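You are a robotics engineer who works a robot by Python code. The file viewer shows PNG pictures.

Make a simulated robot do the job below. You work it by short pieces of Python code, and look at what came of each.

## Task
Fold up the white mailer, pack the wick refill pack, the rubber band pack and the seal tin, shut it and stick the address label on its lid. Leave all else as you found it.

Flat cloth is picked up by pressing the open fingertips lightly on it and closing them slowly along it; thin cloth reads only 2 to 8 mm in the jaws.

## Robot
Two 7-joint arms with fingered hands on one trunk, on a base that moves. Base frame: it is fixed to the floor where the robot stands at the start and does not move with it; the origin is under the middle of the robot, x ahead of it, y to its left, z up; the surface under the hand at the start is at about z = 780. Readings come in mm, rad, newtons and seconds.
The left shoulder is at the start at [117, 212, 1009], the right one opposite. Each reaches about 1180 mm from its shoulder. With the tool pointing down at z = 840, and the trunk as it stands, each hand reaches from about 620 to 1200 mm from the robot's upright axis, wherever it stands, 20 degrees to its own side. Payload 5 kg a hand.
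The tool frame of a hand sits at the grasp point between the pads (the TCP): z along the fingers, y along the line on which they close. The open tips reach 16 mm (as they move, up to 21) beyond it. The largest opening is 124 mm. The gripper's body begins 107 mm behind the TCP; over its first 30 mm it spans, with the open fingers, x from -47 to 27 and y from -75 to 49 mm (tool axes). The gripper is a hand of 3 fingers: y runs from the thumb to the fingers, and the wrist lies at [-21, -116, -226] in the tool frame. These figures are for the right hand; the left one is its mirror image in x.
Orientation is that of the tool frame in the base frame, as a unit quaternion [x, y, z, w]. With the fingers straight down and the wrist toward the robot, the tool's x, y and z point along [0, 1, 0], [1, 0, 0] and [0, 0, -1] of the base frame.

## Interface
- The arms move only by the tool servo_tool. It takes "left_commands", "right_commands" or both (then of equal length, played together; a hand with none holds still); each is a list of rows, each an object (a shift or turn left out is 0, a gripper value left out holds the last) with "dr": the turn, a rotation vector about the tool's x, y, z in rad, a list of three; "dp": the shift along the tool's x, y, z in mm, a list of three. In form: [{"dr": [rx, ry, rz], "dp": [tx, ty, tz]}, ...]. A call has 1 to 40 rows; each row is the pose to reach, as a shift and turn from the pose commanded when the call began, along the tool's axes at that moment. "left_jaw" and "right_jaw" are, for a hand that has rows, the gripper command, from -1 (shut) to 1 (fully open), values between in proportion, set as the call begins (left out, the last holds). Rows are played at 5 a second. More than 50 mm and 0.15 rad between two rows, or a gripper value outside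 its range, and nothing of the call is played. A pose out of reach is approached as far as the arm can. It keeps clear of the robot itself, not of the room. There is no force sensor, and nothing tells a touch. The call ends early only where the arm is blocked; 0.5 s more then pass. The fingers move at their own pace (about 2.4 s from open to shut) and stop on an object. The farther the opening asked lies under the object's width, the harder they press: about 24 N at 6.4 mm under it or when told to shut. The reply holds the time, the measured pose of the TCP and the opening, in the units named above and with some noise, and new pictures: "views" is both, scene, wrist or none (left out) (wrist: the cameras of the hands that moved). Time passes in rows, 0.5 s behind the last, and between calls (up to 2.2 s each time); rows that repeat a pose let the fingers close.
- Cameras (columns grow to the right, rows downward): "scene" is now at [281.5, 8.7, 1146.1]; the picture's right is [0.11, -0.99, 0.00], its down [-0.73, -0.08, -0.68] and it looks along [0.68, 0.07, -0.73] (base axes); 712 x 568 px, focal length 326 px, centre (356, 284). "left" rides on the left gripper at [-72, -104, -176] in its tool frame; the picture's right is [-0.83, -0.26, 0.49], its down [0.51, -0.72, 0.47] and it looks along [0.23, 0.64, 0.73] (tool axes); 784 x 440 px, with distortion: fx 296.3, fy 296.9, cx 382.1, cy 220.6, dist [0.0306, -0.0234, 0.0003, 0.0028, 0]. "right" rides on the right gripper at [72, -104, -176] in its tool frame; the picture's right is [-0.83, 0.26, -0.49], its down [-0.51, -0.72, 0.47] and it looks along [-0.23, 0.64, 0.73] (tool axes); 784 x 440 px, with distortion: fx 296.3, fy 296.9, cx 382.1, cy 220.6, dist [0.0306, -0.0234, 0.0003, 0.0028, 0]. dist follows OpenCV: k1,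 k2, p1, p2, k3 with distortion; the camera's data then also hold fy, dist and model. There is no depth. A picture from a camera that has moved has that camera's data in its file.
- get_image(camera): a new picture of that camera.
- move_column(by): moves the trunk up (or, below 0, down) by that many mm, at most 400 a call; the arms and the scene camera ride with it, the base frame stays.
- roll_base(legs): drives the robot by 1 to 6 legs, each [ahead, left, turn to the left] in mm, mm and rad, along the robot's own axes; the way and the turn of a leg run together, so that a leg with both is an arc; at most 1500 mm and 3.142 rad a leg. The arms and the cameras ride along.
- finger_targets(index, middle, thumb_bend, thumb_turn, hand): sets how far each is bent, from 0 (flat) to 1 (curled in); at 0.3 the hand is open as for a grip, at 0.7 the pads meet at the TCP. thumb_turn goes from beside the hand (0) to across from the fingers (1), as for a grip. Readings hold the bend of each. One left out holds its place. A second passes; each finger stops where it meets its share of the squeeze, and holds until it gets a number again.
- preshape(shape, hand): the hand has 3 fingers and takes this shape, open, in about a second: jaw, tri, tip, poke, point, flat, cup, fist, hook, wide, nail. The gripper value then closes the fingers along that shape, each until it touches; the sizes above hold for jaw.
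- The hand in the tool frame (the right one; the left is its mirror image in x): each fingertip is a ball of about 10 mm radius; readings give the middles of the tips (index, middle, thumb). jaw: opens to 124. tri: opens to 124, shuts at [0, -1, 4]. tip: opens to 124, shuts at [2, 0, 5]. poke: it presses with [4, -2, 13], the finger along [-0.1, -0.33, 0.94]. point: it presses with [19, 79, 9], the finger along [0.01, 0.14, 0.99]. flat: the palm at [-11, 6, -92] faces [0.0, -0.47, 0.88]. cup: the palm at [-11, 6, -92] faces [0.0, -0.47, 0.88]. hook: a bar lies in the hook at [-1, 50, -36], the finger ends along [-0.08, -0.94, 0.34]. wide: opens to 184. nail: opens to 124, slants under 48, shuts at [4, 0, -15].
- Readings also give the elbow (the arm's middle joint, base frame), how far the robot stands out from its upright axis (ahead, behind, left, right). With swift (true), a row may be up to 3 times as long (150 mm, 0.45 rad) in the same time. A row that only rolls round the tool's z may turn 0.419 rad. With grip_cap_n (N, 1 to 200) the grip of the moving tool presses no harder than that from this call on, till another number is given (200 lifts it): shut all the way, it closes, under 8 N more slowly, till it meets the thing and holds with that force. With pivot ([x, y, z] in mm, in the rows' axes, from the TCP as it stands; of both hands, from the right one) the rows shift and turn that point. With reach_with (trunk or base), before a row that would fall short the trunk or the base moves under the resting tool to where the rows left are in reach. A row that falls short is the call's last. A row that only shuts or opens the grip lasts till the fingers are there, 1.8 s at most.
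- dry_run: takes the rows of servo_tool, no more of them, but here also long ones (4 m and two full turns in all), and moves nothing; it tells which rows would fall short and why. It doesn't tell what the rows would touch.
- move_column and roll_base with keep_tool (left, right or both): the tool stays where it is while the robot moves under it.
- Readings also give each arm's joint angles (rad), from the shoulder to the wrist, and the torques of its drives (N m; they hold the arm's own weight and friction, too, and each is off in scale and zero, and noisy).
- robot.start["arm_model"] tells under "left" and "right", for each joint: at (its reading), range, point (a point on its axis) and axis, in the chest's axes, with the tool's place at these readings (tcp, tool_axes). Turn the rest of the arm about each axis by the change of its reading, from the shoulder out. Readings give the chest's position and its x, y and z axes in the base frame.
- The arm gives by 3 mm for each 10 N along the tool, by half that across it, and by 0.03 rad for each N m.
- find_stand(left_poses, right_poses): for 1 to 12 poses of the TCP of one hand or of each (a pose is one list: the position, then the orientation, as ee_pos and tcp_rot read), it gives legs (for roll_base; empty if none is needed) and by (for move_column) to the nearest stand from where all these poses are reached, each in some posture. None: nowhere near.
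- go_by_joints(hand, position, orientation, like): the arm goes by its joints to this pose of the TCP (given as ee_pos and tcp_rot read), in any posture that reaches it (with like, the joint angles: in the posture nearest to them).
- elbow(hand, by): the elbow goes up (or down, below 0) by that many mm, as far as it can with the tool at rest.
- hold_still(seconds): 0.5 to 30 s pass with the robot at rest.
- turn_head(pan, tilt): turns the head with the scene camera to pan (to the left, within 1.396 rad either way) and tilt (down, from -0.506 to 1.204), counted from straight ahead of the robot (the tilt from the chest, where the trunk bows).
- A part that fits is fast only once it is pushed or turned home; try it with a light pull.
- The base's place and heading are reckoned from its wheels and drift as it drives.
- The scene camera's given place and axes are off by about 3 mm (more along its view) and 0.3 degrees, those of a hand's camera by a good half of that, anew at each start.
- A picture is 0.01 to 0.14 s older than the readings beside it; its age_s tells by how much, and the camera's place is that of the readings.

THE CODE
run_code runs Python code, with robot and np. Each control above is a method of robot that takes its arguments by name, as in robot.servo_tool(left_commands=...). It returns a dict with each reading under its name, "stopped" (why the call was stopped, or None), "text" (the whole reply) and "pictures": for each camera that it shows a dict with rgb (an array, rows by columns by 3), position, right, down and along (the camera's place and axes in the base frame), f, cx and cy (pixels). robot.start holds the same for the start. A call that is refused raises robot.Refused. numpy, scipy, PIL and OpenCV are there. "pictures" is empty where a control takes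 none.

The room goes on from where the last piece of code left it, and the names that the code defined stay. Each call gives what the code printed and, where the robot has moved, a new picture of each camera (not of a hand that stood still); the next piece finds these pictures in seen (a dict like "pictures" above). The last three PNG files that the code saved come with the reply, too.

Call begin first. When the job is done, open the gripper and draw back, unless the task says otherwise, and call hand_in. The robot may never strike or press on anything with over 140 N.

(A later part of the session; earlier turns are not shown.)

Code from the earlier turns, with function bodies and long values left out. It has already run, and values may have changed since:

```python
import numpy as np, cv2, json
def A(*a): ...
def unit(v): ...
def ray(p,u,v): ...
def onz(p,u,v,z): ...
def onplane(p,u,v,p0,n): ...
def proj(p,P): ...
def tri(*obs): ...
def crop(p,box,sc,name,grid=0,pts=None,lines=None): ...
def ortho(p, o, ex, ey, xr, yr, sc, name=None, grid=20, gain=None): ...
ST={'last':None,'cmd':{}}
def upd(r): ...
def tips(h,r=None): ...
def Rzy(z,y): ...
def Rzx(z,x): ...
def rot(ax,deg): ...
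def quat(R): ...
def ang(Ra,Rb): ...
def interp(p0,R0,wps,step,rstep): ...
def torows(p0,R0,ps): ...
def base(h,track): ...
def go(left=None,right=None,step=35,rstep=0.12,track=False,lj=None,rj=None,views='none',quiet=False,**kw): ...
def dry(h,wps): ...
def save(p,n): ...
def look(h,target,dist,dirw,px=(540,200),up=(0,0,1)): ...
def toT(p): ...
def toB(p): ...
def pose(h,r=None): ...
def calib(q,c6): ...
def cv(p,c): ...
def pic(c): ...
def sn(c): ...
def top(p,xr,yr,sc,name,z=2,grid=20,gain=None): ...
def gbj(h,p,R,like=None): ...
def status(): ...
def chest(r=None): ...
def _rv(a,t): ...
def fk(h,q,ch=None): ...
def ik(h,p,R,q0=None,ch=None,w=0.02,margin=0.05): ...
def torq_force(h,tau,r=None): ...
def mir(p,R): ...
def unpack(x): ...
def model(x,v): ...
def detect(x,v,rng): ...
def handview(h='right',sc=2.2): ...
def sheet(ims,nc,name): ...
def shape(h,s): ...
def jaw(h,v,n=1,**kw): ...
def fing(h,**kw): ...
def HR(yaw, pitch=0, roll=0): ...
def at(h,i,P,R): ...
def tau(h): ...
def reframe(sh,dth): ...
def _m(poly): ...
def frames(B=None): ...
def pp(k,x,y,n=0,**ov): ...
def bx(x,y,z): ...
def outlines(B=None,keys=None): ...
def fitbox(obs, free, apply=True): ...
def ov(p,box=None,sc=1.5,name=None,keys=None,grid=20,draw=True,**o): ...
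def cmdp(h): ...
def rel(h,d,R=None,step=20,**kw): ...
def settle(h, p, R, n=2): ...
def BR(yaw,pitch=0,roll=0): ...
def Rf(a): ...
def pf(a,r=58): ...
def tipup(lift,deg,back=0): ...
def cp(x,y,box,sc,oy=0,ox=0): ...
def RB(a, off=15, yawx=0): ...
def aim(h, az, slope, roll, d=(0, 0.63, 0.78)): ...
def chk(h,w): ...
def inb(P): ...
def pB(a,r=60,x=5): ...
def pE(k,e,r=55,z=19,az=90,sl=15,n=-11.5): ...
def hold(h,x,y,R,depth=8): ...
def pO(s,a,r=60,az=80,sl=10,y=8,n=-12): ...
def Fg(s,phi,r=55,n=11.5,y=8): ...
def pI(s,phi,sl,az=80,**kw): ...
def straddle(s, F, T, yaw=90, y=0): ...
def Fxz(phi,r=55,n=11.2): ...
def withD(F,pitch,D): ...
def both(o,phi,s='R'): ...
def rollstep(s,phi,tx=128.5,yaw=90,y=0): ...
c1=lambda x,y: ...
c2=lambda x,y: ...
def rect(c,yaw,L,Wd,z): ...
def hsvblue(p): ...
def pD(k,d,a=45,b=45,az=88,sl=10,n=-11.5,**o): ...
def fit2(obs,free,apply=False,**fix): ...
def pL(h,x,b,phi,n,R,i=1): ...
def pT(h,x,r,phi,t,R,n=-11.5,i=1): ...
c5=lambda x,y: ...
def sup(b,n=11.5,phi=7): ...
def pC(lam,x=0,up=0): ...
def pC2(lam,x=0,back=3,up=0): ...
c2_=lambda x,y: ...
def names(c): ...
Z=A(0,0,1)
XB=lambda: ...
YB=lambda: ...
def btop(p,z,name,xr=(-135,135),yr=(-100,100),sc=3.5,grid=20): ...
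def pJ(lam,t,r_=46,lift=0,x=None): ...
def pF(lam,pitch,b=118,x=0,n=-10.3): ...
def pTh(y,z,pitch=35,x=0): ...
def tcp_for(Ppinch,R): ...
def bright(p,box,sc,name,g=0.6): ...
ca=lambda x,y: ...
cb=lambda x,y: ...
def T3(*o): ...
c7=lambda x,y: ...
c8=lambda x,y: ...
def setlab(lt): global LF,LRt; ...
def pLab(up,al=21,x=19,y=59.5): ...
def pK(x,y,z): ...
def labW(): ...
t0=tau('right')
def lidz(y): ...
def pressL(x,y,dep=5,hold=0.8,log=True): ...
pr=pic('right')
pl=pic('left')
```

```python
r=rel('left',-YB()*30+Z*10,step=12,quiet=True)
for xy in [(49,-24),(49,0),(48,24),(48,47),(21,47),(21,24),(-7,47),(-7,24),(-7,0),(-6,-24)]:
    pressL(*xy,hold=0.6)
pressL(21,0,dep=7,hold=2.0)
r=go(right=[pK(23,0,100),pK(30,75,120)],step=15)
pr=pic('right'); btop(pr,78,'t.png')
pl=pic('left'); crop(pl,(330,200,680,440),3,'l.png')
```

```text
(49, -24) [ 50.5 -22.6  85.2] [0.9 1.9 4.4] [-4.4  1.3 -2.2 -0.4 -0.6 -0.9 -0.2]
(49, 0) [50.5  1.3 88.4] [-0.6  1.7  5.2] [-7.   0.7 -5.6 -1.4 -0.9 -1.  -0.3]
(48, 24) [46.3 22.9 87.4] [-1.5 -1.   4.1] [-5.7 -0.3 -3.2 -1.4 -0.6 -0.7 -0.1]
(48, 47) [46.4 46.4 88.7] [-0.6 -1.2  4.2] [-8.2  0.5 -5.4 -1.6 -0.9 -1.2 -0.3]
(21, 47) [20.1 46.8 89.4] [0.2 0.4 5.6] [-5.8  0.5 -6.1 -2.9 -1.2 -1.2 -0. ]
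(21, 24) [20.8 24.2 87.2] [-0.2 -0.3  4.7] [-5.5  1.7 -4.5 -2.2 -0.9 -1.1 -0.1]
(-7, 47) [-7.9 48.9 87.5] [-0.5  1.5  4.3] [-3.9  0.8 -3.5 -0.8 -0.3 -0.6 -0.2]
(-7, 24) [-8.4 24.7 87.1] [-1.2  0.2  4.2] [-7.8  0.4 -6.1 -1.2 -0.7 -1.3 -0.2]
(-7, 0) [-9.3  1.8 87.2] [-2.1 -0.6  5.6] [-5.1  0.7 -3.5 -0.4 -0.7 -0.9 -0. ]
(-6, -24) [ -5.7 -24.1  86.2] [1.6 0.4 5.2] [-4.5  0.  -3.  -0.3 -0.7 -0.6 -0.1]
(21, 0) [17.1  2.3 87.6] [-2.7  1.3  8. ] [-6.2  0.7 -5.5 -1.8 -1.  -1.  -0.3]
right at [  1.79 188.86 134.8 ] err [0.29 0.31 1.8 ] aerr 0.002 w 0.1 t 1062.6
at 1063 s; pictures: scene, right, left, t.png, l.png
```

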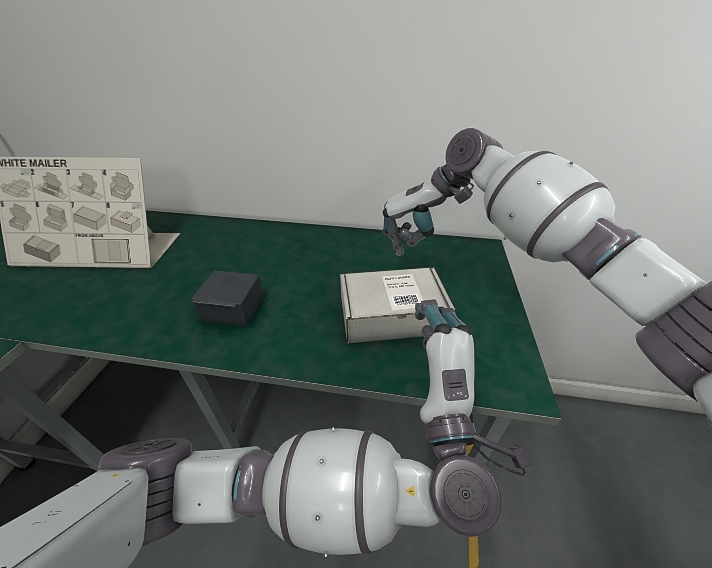

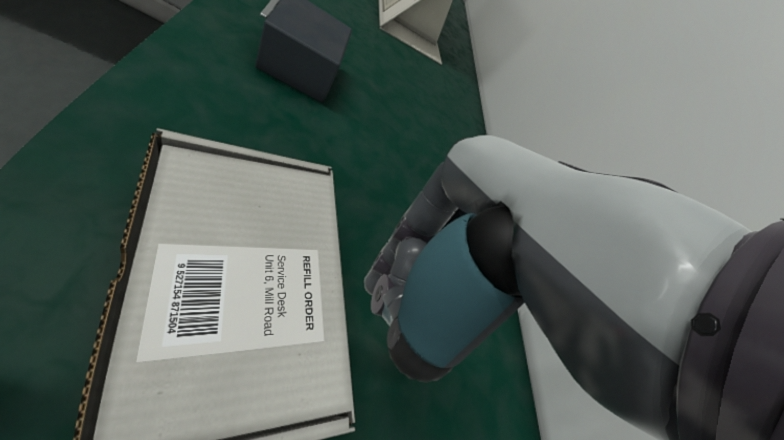

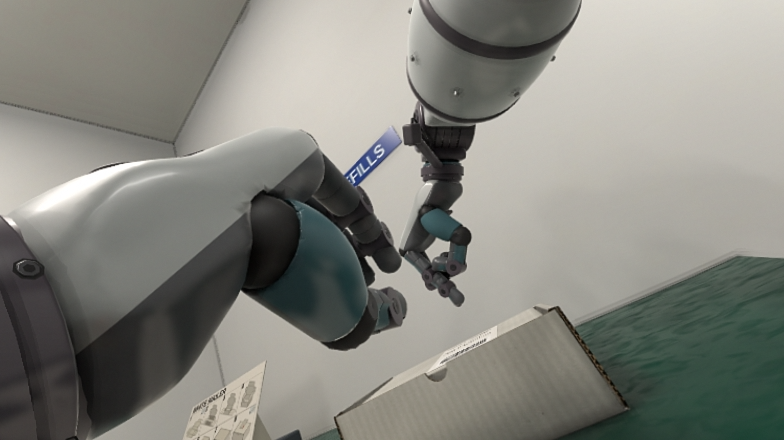

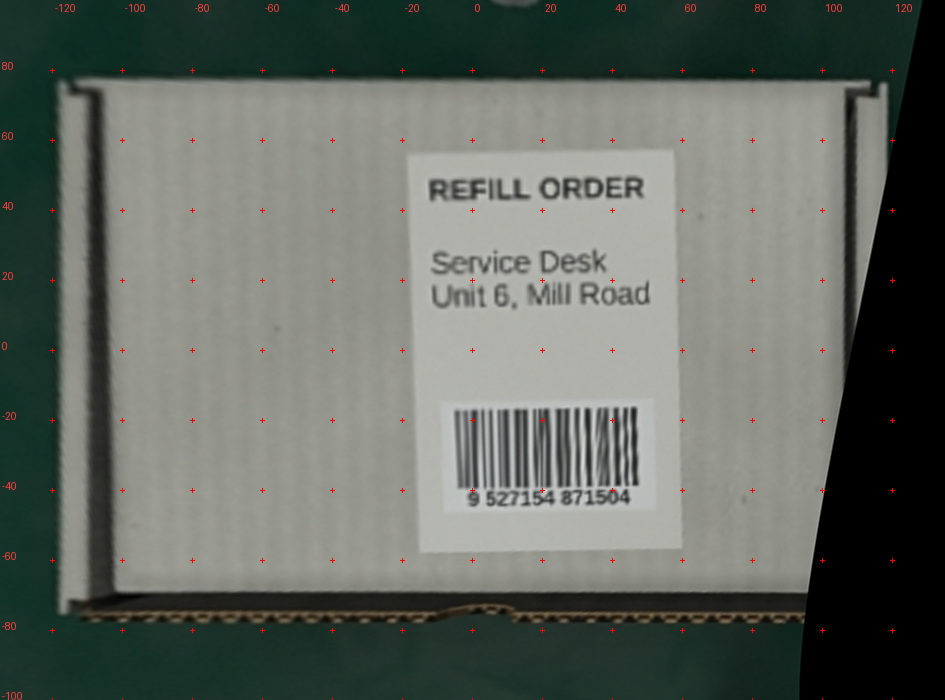

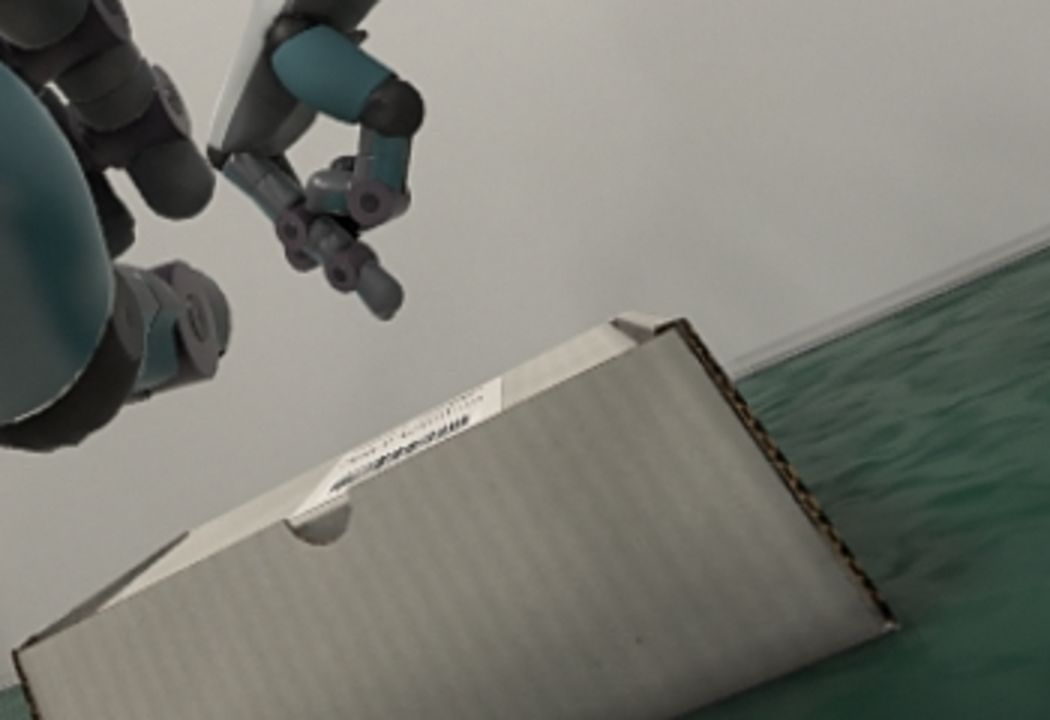

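```python
pr0=pic('right')
go(right=[pK(23,0,105),pK(23,0,lidz(0)+9)],step=12,quiet=True)
ST['cmd']['right']=pK(23,0,lidz(0)+9)
tb=tau('right')
rel('right',(0,0,-9-2),step=3,quiet=True)
print(np.round(inb(tips('right')[0]),1), np.round(tau('right')-tb,1))
rel('right',-XB()*7,step=1.5,quiet=True)
print(np.round(inb(tips('right')[0]),1), np.round(tau('right')-tb,1))
rel('right',(0,0,14),step=4,quiet=True)
r=go(right=[pK(23,0,100),pK(30,75,120)],step=15)
pr=pic('right'); btop(pr,78,'t.png')
```

```text
[18.9  0.  85.9] [-4.7  0.2 -2.7 -1.4 -0.5 -0.4 -0.1]
[12.9 -0.5 85.7] [-4.8 -1.  -2.9 -1.1 -0.2  0.   0.1]
right at [  2.12 189.1  133.3 ] err [0.62 0.55 0.3 ] aerr 0.002 w 0.1 t 1070.4
at 1070 s; pictures: scene, t.png
```

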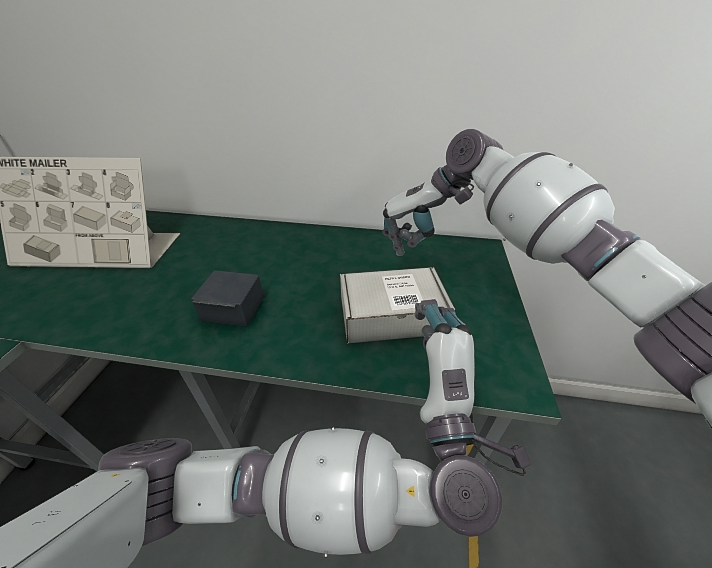

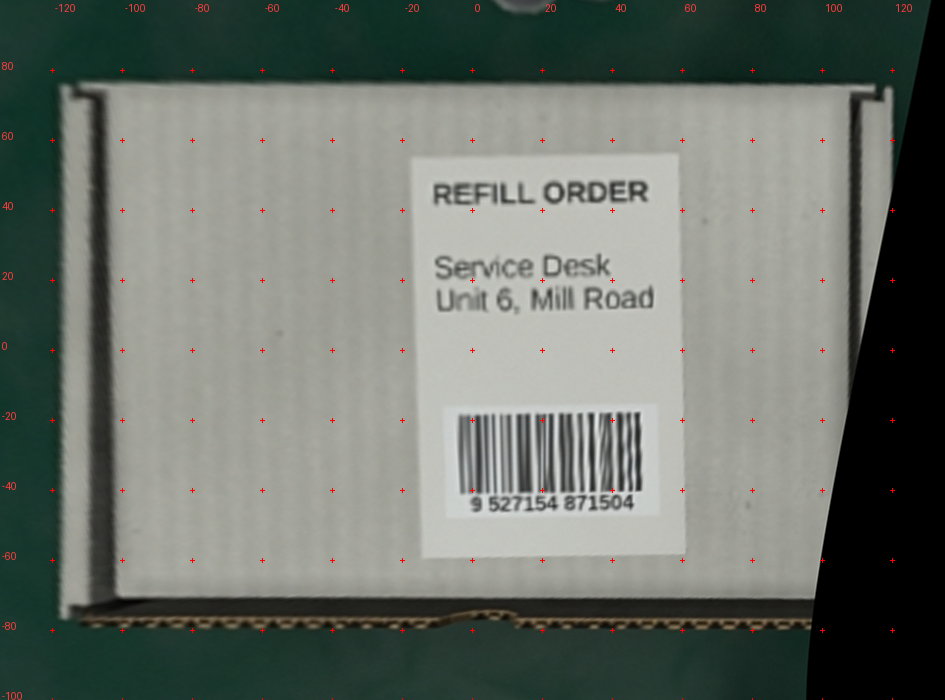

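```python
p_,R_=pose('right'); ptk=R_.T@(A(tips('right')[0])-p_); print(np.round(ptk,1), [np.round(R_.T@(A(t)-p_),1) for t in tips('right')])
Rp=BR(62,27)
def pP(x,y,z): return bx(x,y,z)-Rp@ptk,Rp     # z of the ball centre
print(dry(right=[pP(21,0,130),pP(21,0,88)]) if False else '')
r=go(right=[pP(21,20,135),pP(21,0,110)],step=12)
print(np.round([inb(t) for t in tips('right')],1))
pl=pic('left'); crop(pl,(330,200,680,440),3,'l.png')
```

```text
[4.  1.7 4.2] [array([4. , 1.7, 4.2]), array([-12.7,  -4.3, -55.8]), array([  8.8,  -4.1, -49.9])]

right at [ 18.43 111.47 111.7 ] err [-1.05 -1.53 -1.27] aerr 0.004 w 0.1 t 1072.4
[[ 19.6  -1.2 108.7]
 [ 56.1  -1.9 159.5]
 [ 43.4 -19.4 154.3]]
at 1072 s; pictures: scene, right, l.png
```

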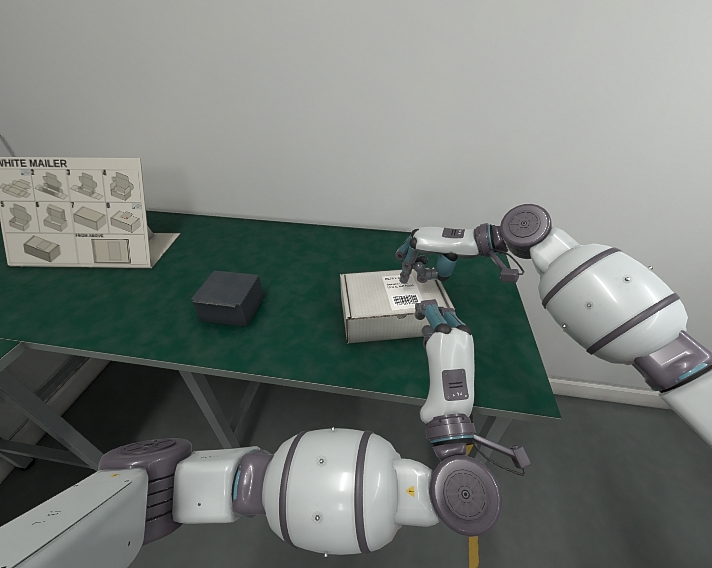

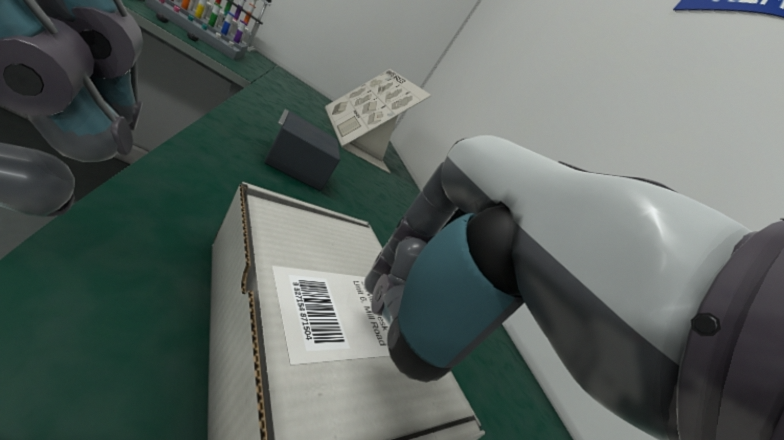

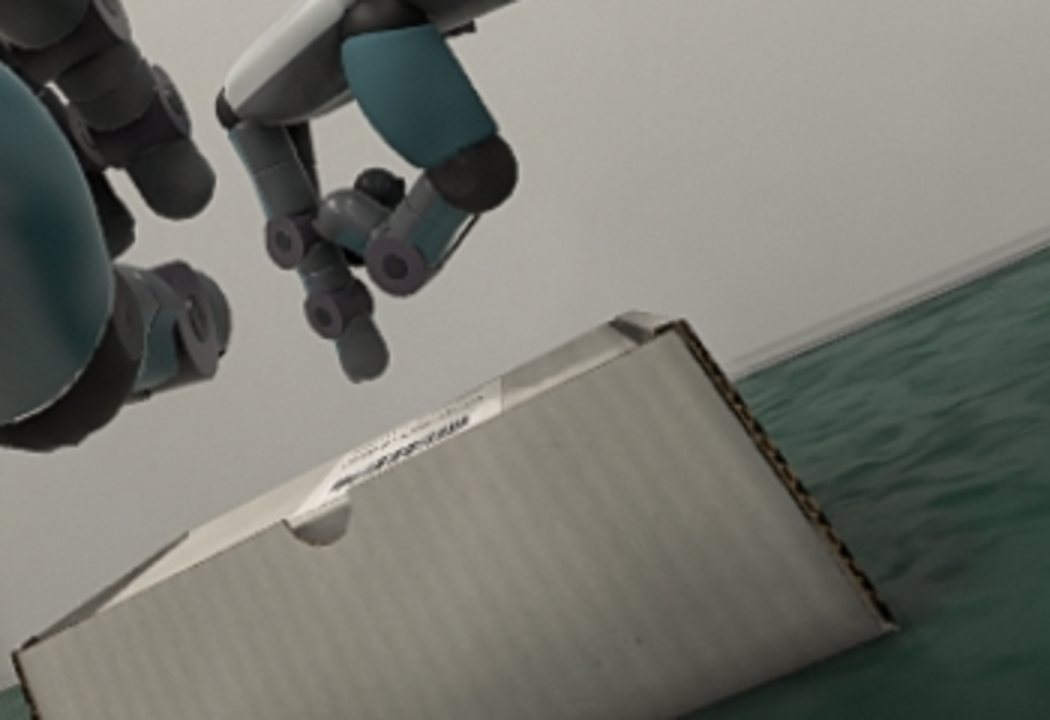

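```python
print(np.round(inb(pic('right')['position'])), np.round([inb(t) for t in tips('left')]))
r=rel('left',-XB()*40-YB()*15,step=12,quiet=True)
go(right=[pP(21,0,96)],step=6,quiet=True)
ST['cmd']['right']=pP(21,0,96)
tb=tau('right')
rel('right',(0,0,-12),step=2.5,quiet=True)
print(np.round(inb(tips('right')[0]),1), np.round(tau('right')-tb,1))
pl0=pic('left'); crop(pl0,(330,200,680,440),3,'l0.png')
rel('right',-XB()*8,step=1.5,quiet=True)
print(np.round(inb(tips('right')[0]),1), np.round(tau('right')-tb,1))
pl=pic('left'); crop(pl,(330,200,680,440),3,'l.png')
rel('right',(0,0,16),step=4,quiet=True)
r=go(right=[pP(21,10,120),pK(30,75,120)],step=15)
pr=pic('right'); btop(pr,78,'t.png')
```

```text
[ 144. -144.  223.] [[  28. -163.  159.]
 [   3. -163.  160.]
 [  18. -175.  129.]]
[21.5  0.9 86. ] [ 0.5  0.2 -0.6  1.6 -0.2  0.   0. ]
[12.3  0.3 84.8] [ 0.2 -0.2  0.1  1.2 -0.   0.1  0. ]
right at [  1.5 189.6 132. ] err [-0.01  1.05 -1.  ] aerr 0.005 w 0.1 t 1080.8
at 1081 s; pictures: scene, right, left, l0.png, l.png, t.png
```

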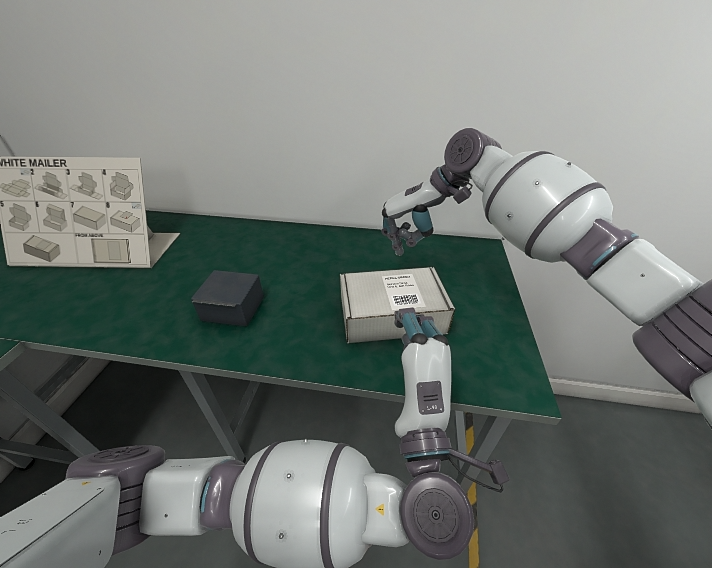

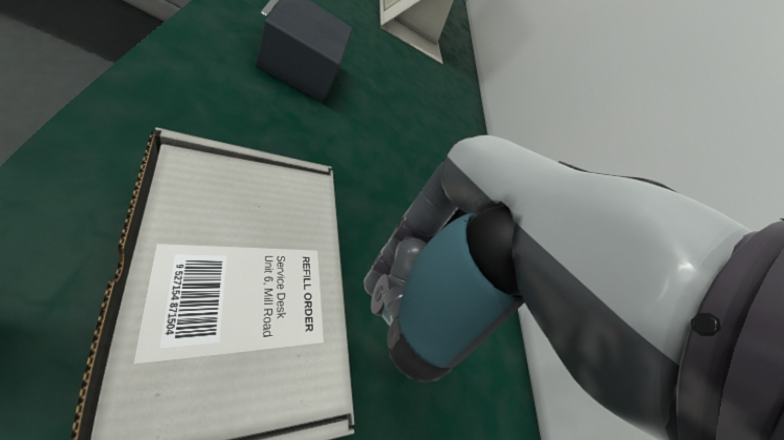

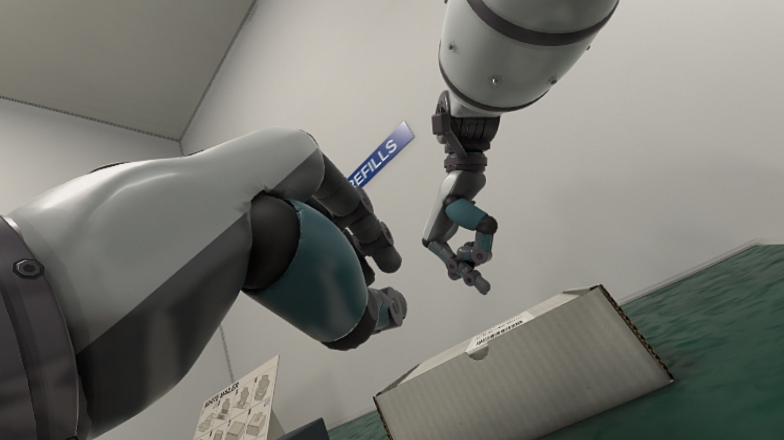

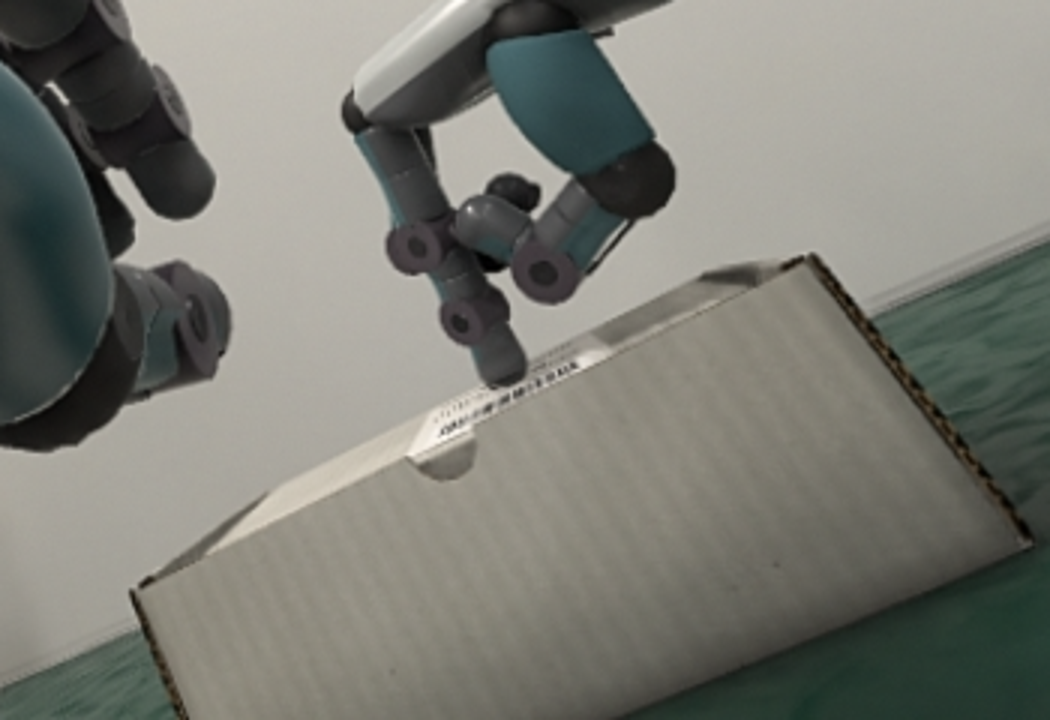

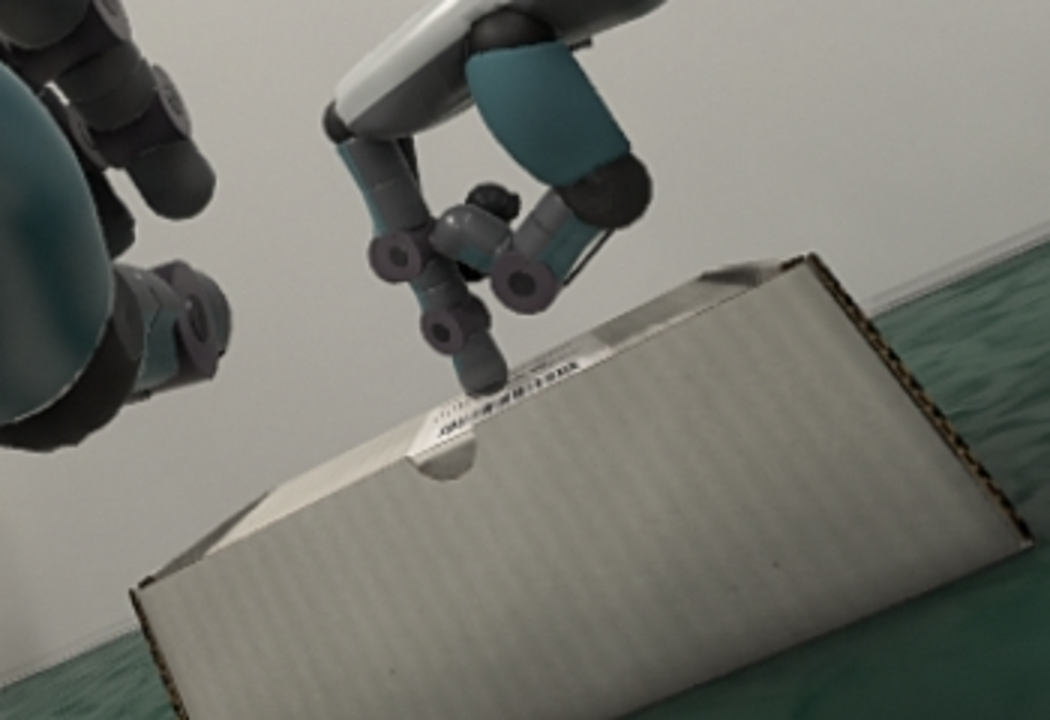

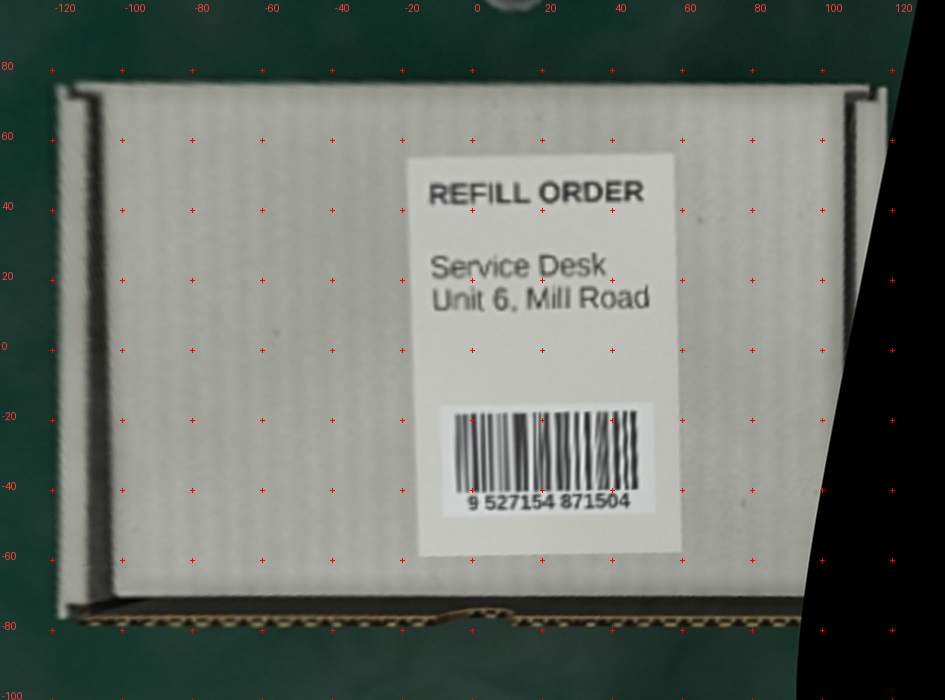

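```python
go(right=[pP(21,10,120),pP(21,0,96)],step=12,quiet=True)
ST['cmd']['right']=pP(21,0,96)
tb=tau('right')
rel('right',(0,0,-12),step=3,quiet=True)
for i in range(4):
    rel('right',(0,0,-2),step=2,quiet=True)
    d=tau('right')-tb
    print(np.round(inb(tips('right')[0]),1), np.round(d,1))
    if d[0]<-3: break
pl0=pic('left'); crop(pl0,(330,200,680,440),3,'l0.png')
rel('right',-XB()*9,step=1.5,quiet=True)
print(np.round(inb(tips('right')[0]),1), np.round(tau('right')-tb,1))
pl=pic('left'); crop(pl,(330,200,680,440),3,'l.png')
rel('right',(0,0,20),step=4,quiet=True)
r=go(right=[pP(21,10,120),pK(30,75,120)],step=15)
pr=pic('right'); btop(pr,78,'t.png')
```

```text
[20.6 -1.7 84.4] [-1.6  1.3 -1.4  0.4 -0.2 -0.4  0. ]
[21.1  0.4 84.7] [-3.5  1.2 -2.1 -0.8 -0.6 -0.5  0. ]
[10.8  0.6 85.7] [-4.3 -0.  -3.1  0.7 -0.5 -0.6  0. ]
right at [ -0.12 189.61 131.8 ] err [-1.62  1.06 -1.2 ] aerr 0.006 w 0.1 t 1090.9
at 1091 s; pictures: scene, l0.png, l.png, t.png
```

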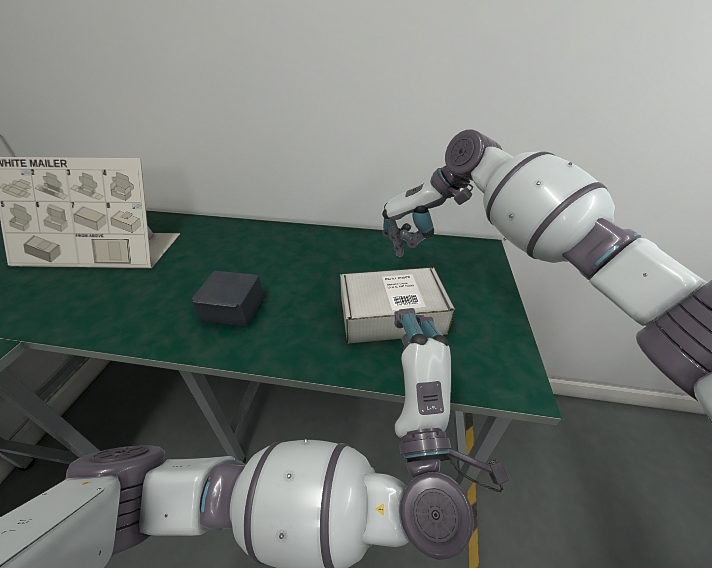

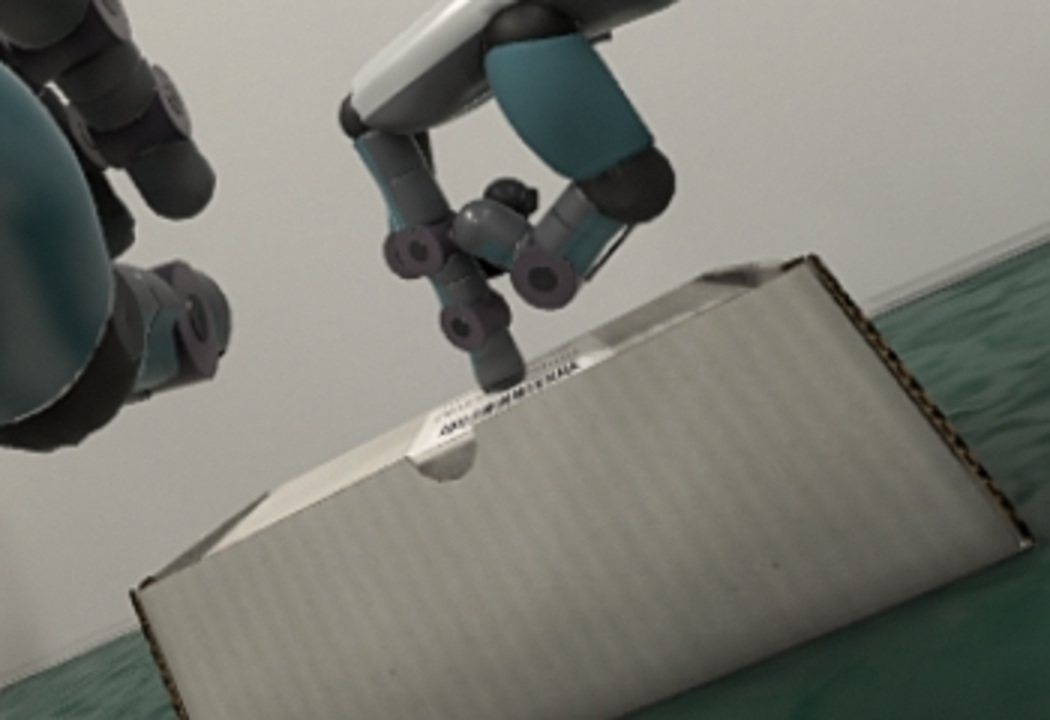

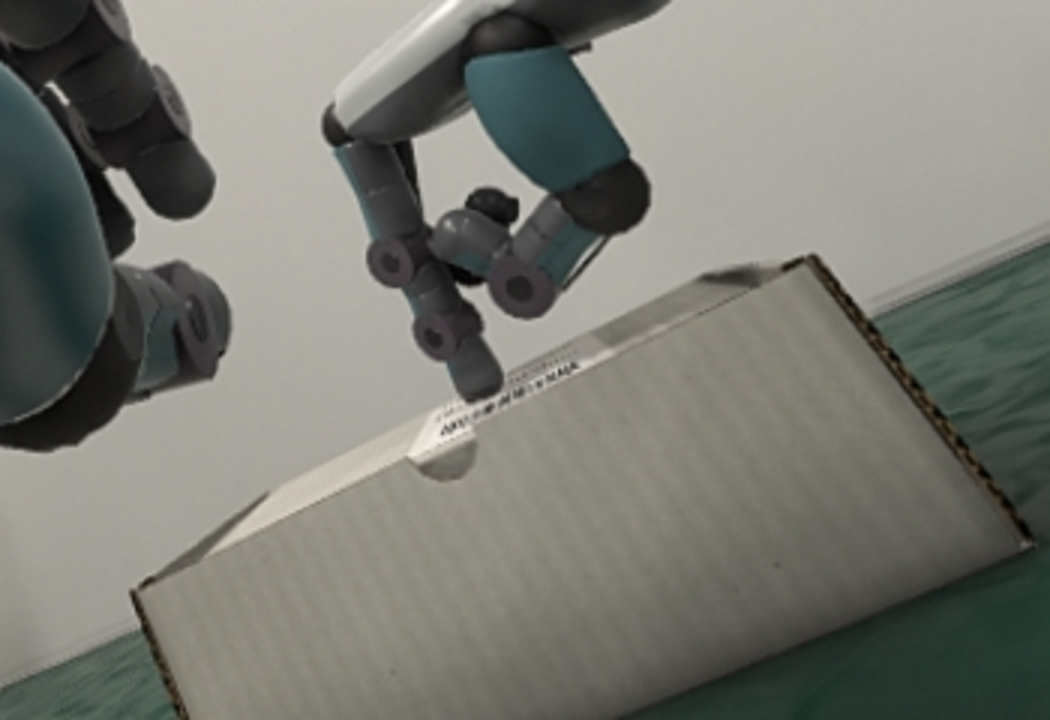

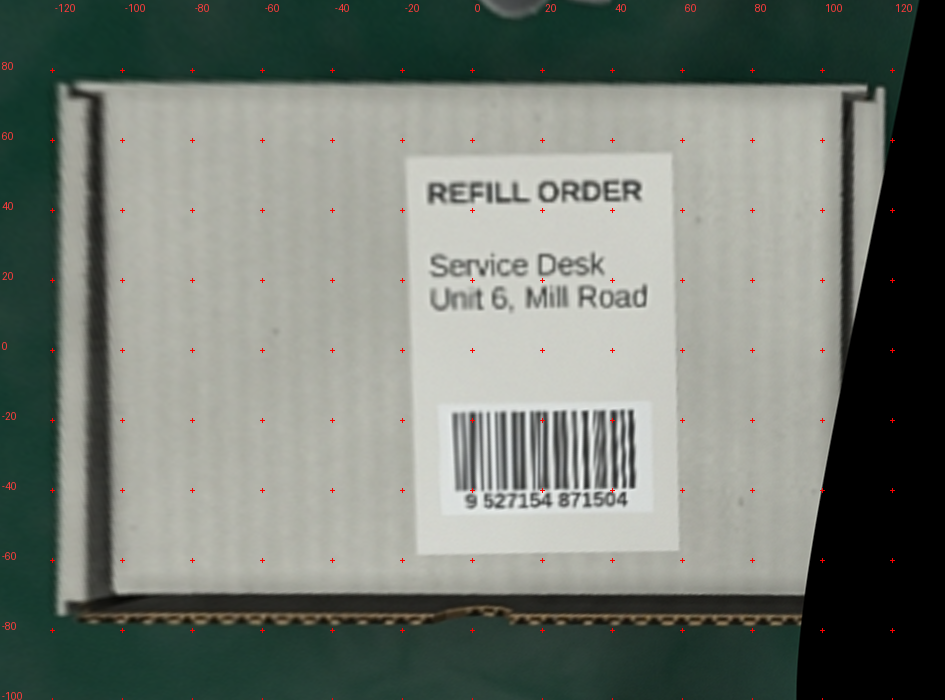

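```python
pl_,Rl_=pose('left')
wl=[(pl_+A(-60,0,50),Rl_),(A(-150,-70,250),HR(0,60)),(A(-260,-90,300),HR(-10,35))]
wr=[pK(90,50,190),(A(220,-10,260),HR(55,10)),(A(260,-70,290),HR(40,20))]
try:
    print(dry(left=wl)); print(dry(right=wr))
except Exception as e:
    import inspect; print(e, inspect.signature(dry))
```

```text
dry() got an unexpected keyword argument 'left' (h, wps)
at 1091 s; pictures: none, as the robot has not moved
```

```python
print(dry('left',wl)); print(dry('right',wr))
r=go(right=wr,step=25)
r=go(left=wl,step=25)
shape('right','jaw')
jaw('right',1.0,3,grip_cap_n=200); jaw('left',1.0,3,grip_cap_n=200)
upd(robot.hold_still(seconds=8))
status()
p=pic('scene'); crop(p,(320,250,480,360),6,'s.png')
```

```text
left hand would fall short: row 2, 3 (row 2: joint 4 at its end (1 is at the shoulder); short by 33.0 mm and 0.087 rad; the last pose is in reach with the trunk moved by 100.0 mm; with reach_with the robot looks for a place from which the rows are in reach)
left fingertips at the last pose, as now bent (base frame): [[591.0, 75.0, 1087.0], [604.0, 96.0, 1087.0], [572.0, 97.0, 1070.0]]
every row is in reach
right fingertips at the last pose, as now bent (base frame): [[410.0, -397.0, 1069.0], [392.0, -422.0, 1123.0], [386.0, -401.0, 1117.0]]
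right at [260.81 -72.23 290.4 ] err [ 0.81 -2.23  0.4 ] aerr 0.007 w 0.1 t 1095.8
left at [-118.24  -72.16  234.5 ] err [141.76  17.84 -65.5 ] aerr 0.555 w 14.1 t 1098.1
left [-118.57  -72.4   234.4 ] jaw [0.3, 0.3, 0.33, 0.98] q [1.196, 0.887, -1.196, 2.506, -0.785, -1.475, 1.368] elbow [-552.97 -413.41  163.5 ]
  tips [[-110.9, -37.5, 296.1], [-136.2, -37.6, 295.7], [-117.8, -102.3, 169.4]]
right [262.16 -72.67 290.7 ] jaw [0.32, 0.3, 0.33, 0.97] q [1.471, 1.419, -0.778, 2.265, 1.456, -0.77, 0.18] elbow [ 687.4  -522.76  379.9 ]
  tips [[214.1, -29.7, 307.6], [229.1, -10.3, 310.6], [304.4, -123.9, 264.1]]
at 1115 s; pictures: scene, right, left, s.png
```

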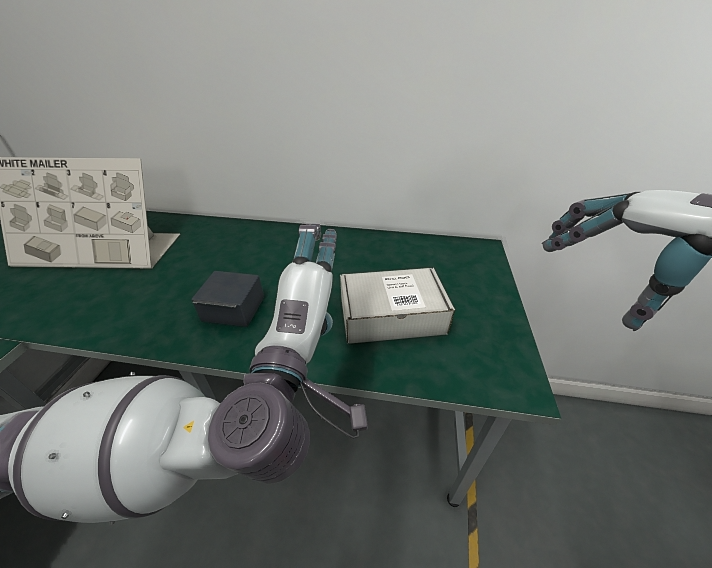

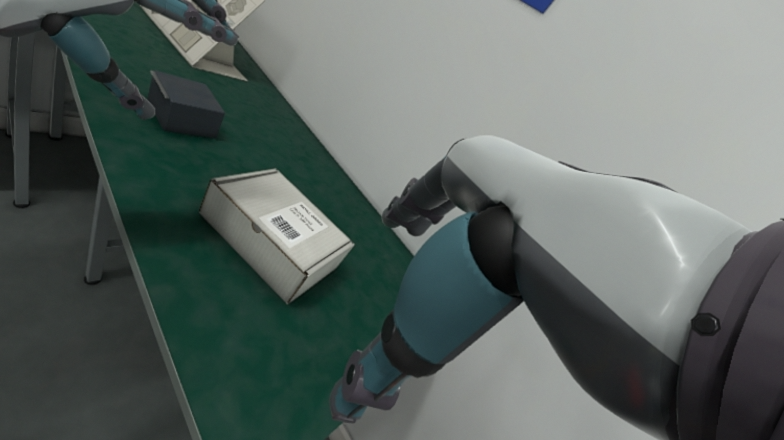

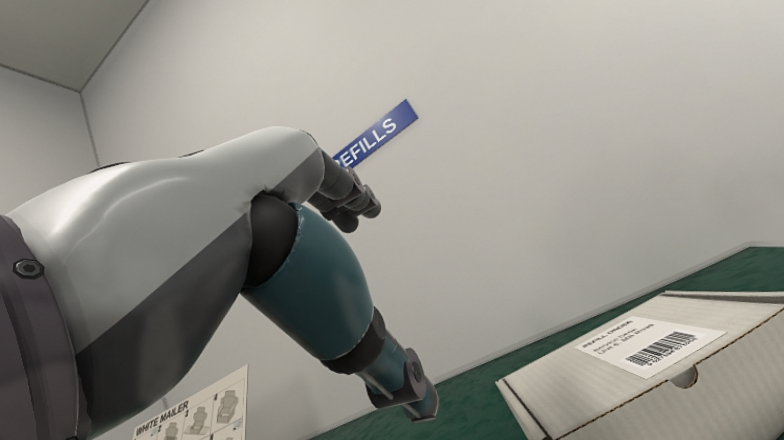

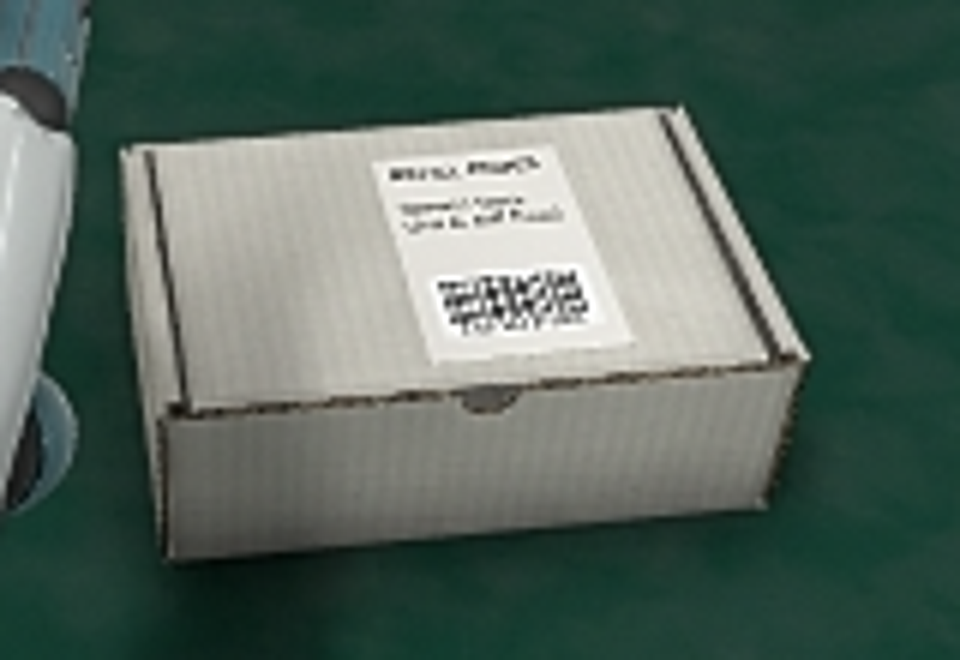

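```python
wl=[(A(-190,-30,270),HR(5,70)),(A(-330,-40,300),HR(0,70)),(A(-420,-70,320),HR(0,65))]
d=robot.dry_run if False else None
import io,contextlib
buf=io.StringIO()
with contextlib.redirect_stdout(buf): res=dry('left',wl)
txt=buf.getvalue()+str(res); print(txt)
if 'every row is in reach' in txt: r=go(left=wl,step=25)
status()
from PIL import Image
p=pic('scene'); s0=robot.start['pictures']['scene']
Image.fromarray(np.hstack([s0['rgb'],p['rgb']]).astype('uint8')).save('cmp.png')
```

```text
every row is in reach
left fingertips at the last pose, as now bent (base frame): [[692.0, 211.0, 1166.0], [703.0, 234.0, 1165.0], [637.0, 242.0, 1037.0]]
left at [-418.69  -68.3   320.4 ] err [1.31 1.7  0.4 ] aerr 0.009 w 117.0 t 1120.7
left [-418.69  -68.3   320.4 ] jaw [0.3, 0.3, 0.33, 0.98] q [1.206, 1.789, -1.065, 2.403, -0.824, -0.887, 2.288] elbow [-676.53 -660.01  482.3 ]
  tips [[-409.2, -35.6, 383.0], [-434.4, -33.6, 382.3], [-419.3, -96.6, 254.7]]
right [262.17 -72.13 290.4 ] jaw [0.32, 0.3, 0.33, 0.97] q [1.475, 1.419, -0.775, 2.265, 1.459, -0.773, 0.18] elbow [ 689.27 -523.42  376.2 ]
  tips [[214.1, -29.1, 307.3], [229.1, -9.8, 310.3], [304.4, -123.4, 263.8]]
at 1121 s; pictures: scene, left, cmp.png
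```

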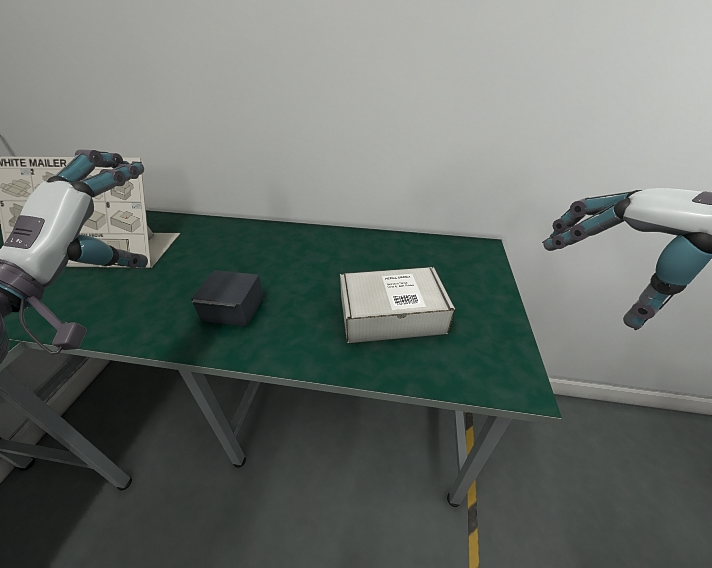

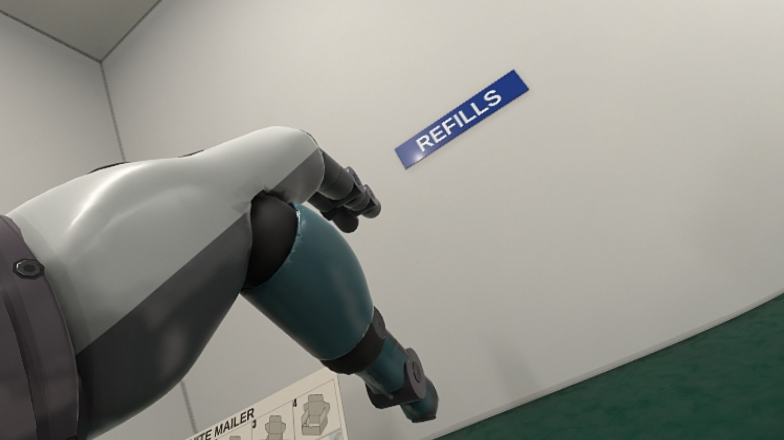

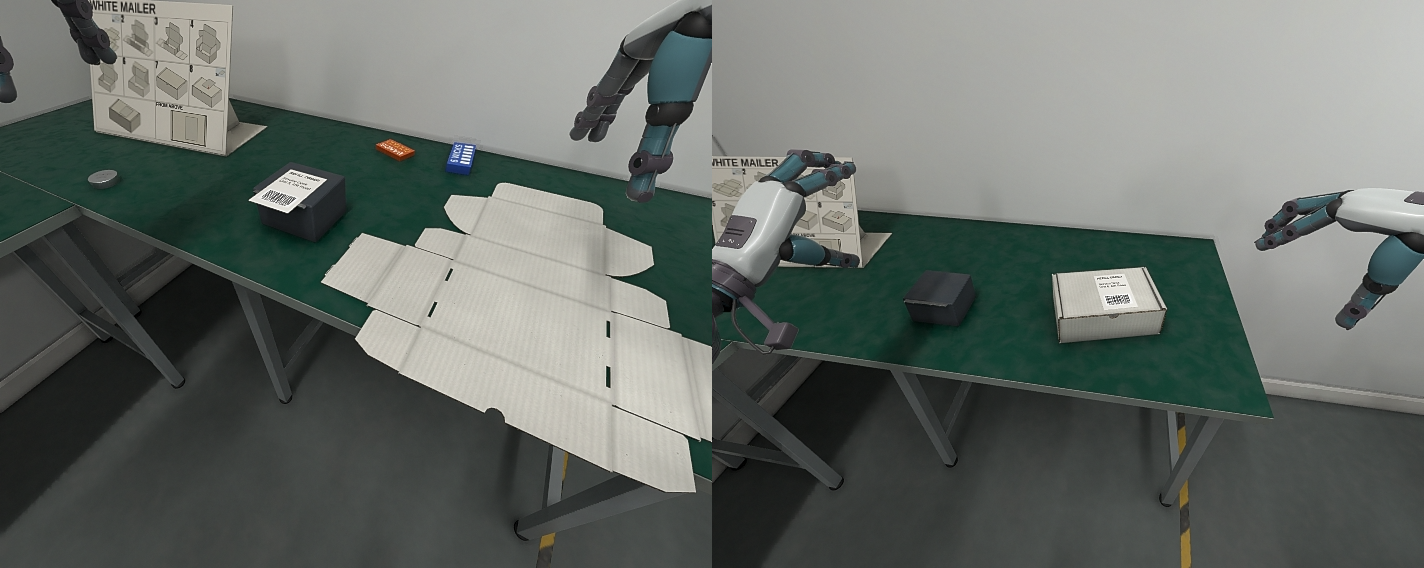

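```python
import inspect
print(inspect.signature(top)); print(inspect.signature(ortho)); print({k:np.round(A(s0[k]),2) for k in ('position','along')}, {k:np.round(A(p[k]),2) for k in ('position','along')})
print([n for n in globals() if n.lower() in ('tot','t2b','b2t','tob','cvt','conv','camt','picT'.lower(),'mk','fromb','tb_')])
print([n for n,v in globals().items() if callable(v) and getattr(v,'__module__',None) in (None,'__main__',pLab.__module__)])
```

```text
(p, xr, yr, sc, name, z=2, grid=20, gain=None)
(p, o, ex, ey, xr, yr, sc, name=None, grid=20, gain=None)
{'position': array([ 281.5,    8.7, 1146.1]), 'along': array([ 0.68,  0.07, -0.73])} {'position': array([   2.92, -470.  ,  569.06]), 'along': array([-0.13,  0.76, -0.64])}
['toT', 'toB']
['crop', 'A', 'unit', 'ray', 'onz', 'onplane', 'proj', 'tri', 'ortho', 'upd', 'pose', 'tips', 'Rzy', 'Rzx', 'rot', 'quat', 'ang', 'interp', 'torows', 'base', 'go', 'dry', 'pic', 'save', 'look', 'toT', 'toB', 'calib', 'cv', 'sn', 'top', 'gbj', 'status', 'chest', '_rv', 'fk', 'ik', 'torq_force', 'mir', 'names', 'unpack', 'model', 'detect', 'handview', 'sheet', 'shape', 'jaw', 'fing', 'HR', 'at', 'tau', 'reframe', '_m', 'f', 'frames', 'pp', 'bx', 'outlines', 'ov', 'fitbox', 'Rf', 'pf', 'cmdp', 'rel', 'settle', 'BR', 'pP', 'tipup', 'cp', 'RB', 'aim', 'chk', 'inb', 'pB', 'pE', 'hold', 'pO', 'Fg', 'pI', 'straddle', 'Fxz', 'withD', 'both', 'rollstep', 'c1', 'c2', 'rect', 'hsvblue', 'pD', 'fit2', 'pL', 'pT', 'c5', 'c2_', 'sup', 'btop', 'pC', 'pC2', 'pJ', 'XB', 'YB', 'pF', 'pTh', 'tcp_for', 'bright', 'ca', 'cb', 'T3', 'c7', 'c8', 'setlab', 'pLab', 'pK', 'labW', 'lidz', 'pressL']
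at 1121 s; pictures: none, as the robot has not moved
```

```python
try:
    q0=cv(s0)
except Exception as e:
    print(e); q0=None
print(np.round(q0['position'],1))
top(q0,(-900,-250),(-150,400),1.0,'a.png',z=2,grid=100)
top(p,(-900,-250),(-150,400),1.0,'b.png',z=2,grid=100)
```

```text
cv() missing 1 required positional argument: 'c'
Traceback (most recent call last):
  File "code189", line 5, in <module>
    print(np.round(q0['position'],1))
                   ~~^^^^^^^^^^^^
TypeError: 'NoneType' object is not subscriptable
at 1121 s; pictures: none, as the robot has not moved
```

```python
raw=robot.get_image(camera='scene')['pictures']['scene']
def tv(c):
    xs=np.linspace(1250,450,600); ys=np.linspace(800,-400,900)
    Xg,Yg=np.meshgrid(xs,ys,indexing='ij'); P=np.stack([Xg,Yg,np.full_like(Xg,780.)],-1)-A(c['position'])
    d=P@A(c['along']); u=c['cx']+c['f']*(P@A(c['right']))/d; v=c['cy']+c['f']*(P@A(c['down']))/d
    import cv2
    return cv2.remap(np.ascontiguousarray(c['rgb']).astype('uint8'),u.astype('f4'),v.astype('f4'),cv2.INTER_LINEAR)
a_,b_=tv(s0),tv(raw)
Image.fromarray(np.vstack([a_,b_])).save('a.png')
Image.fromarray((a_//2+b_//2)).save('b.png')
```

```text
at 1123 s; pictures: a.png, b.png
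```

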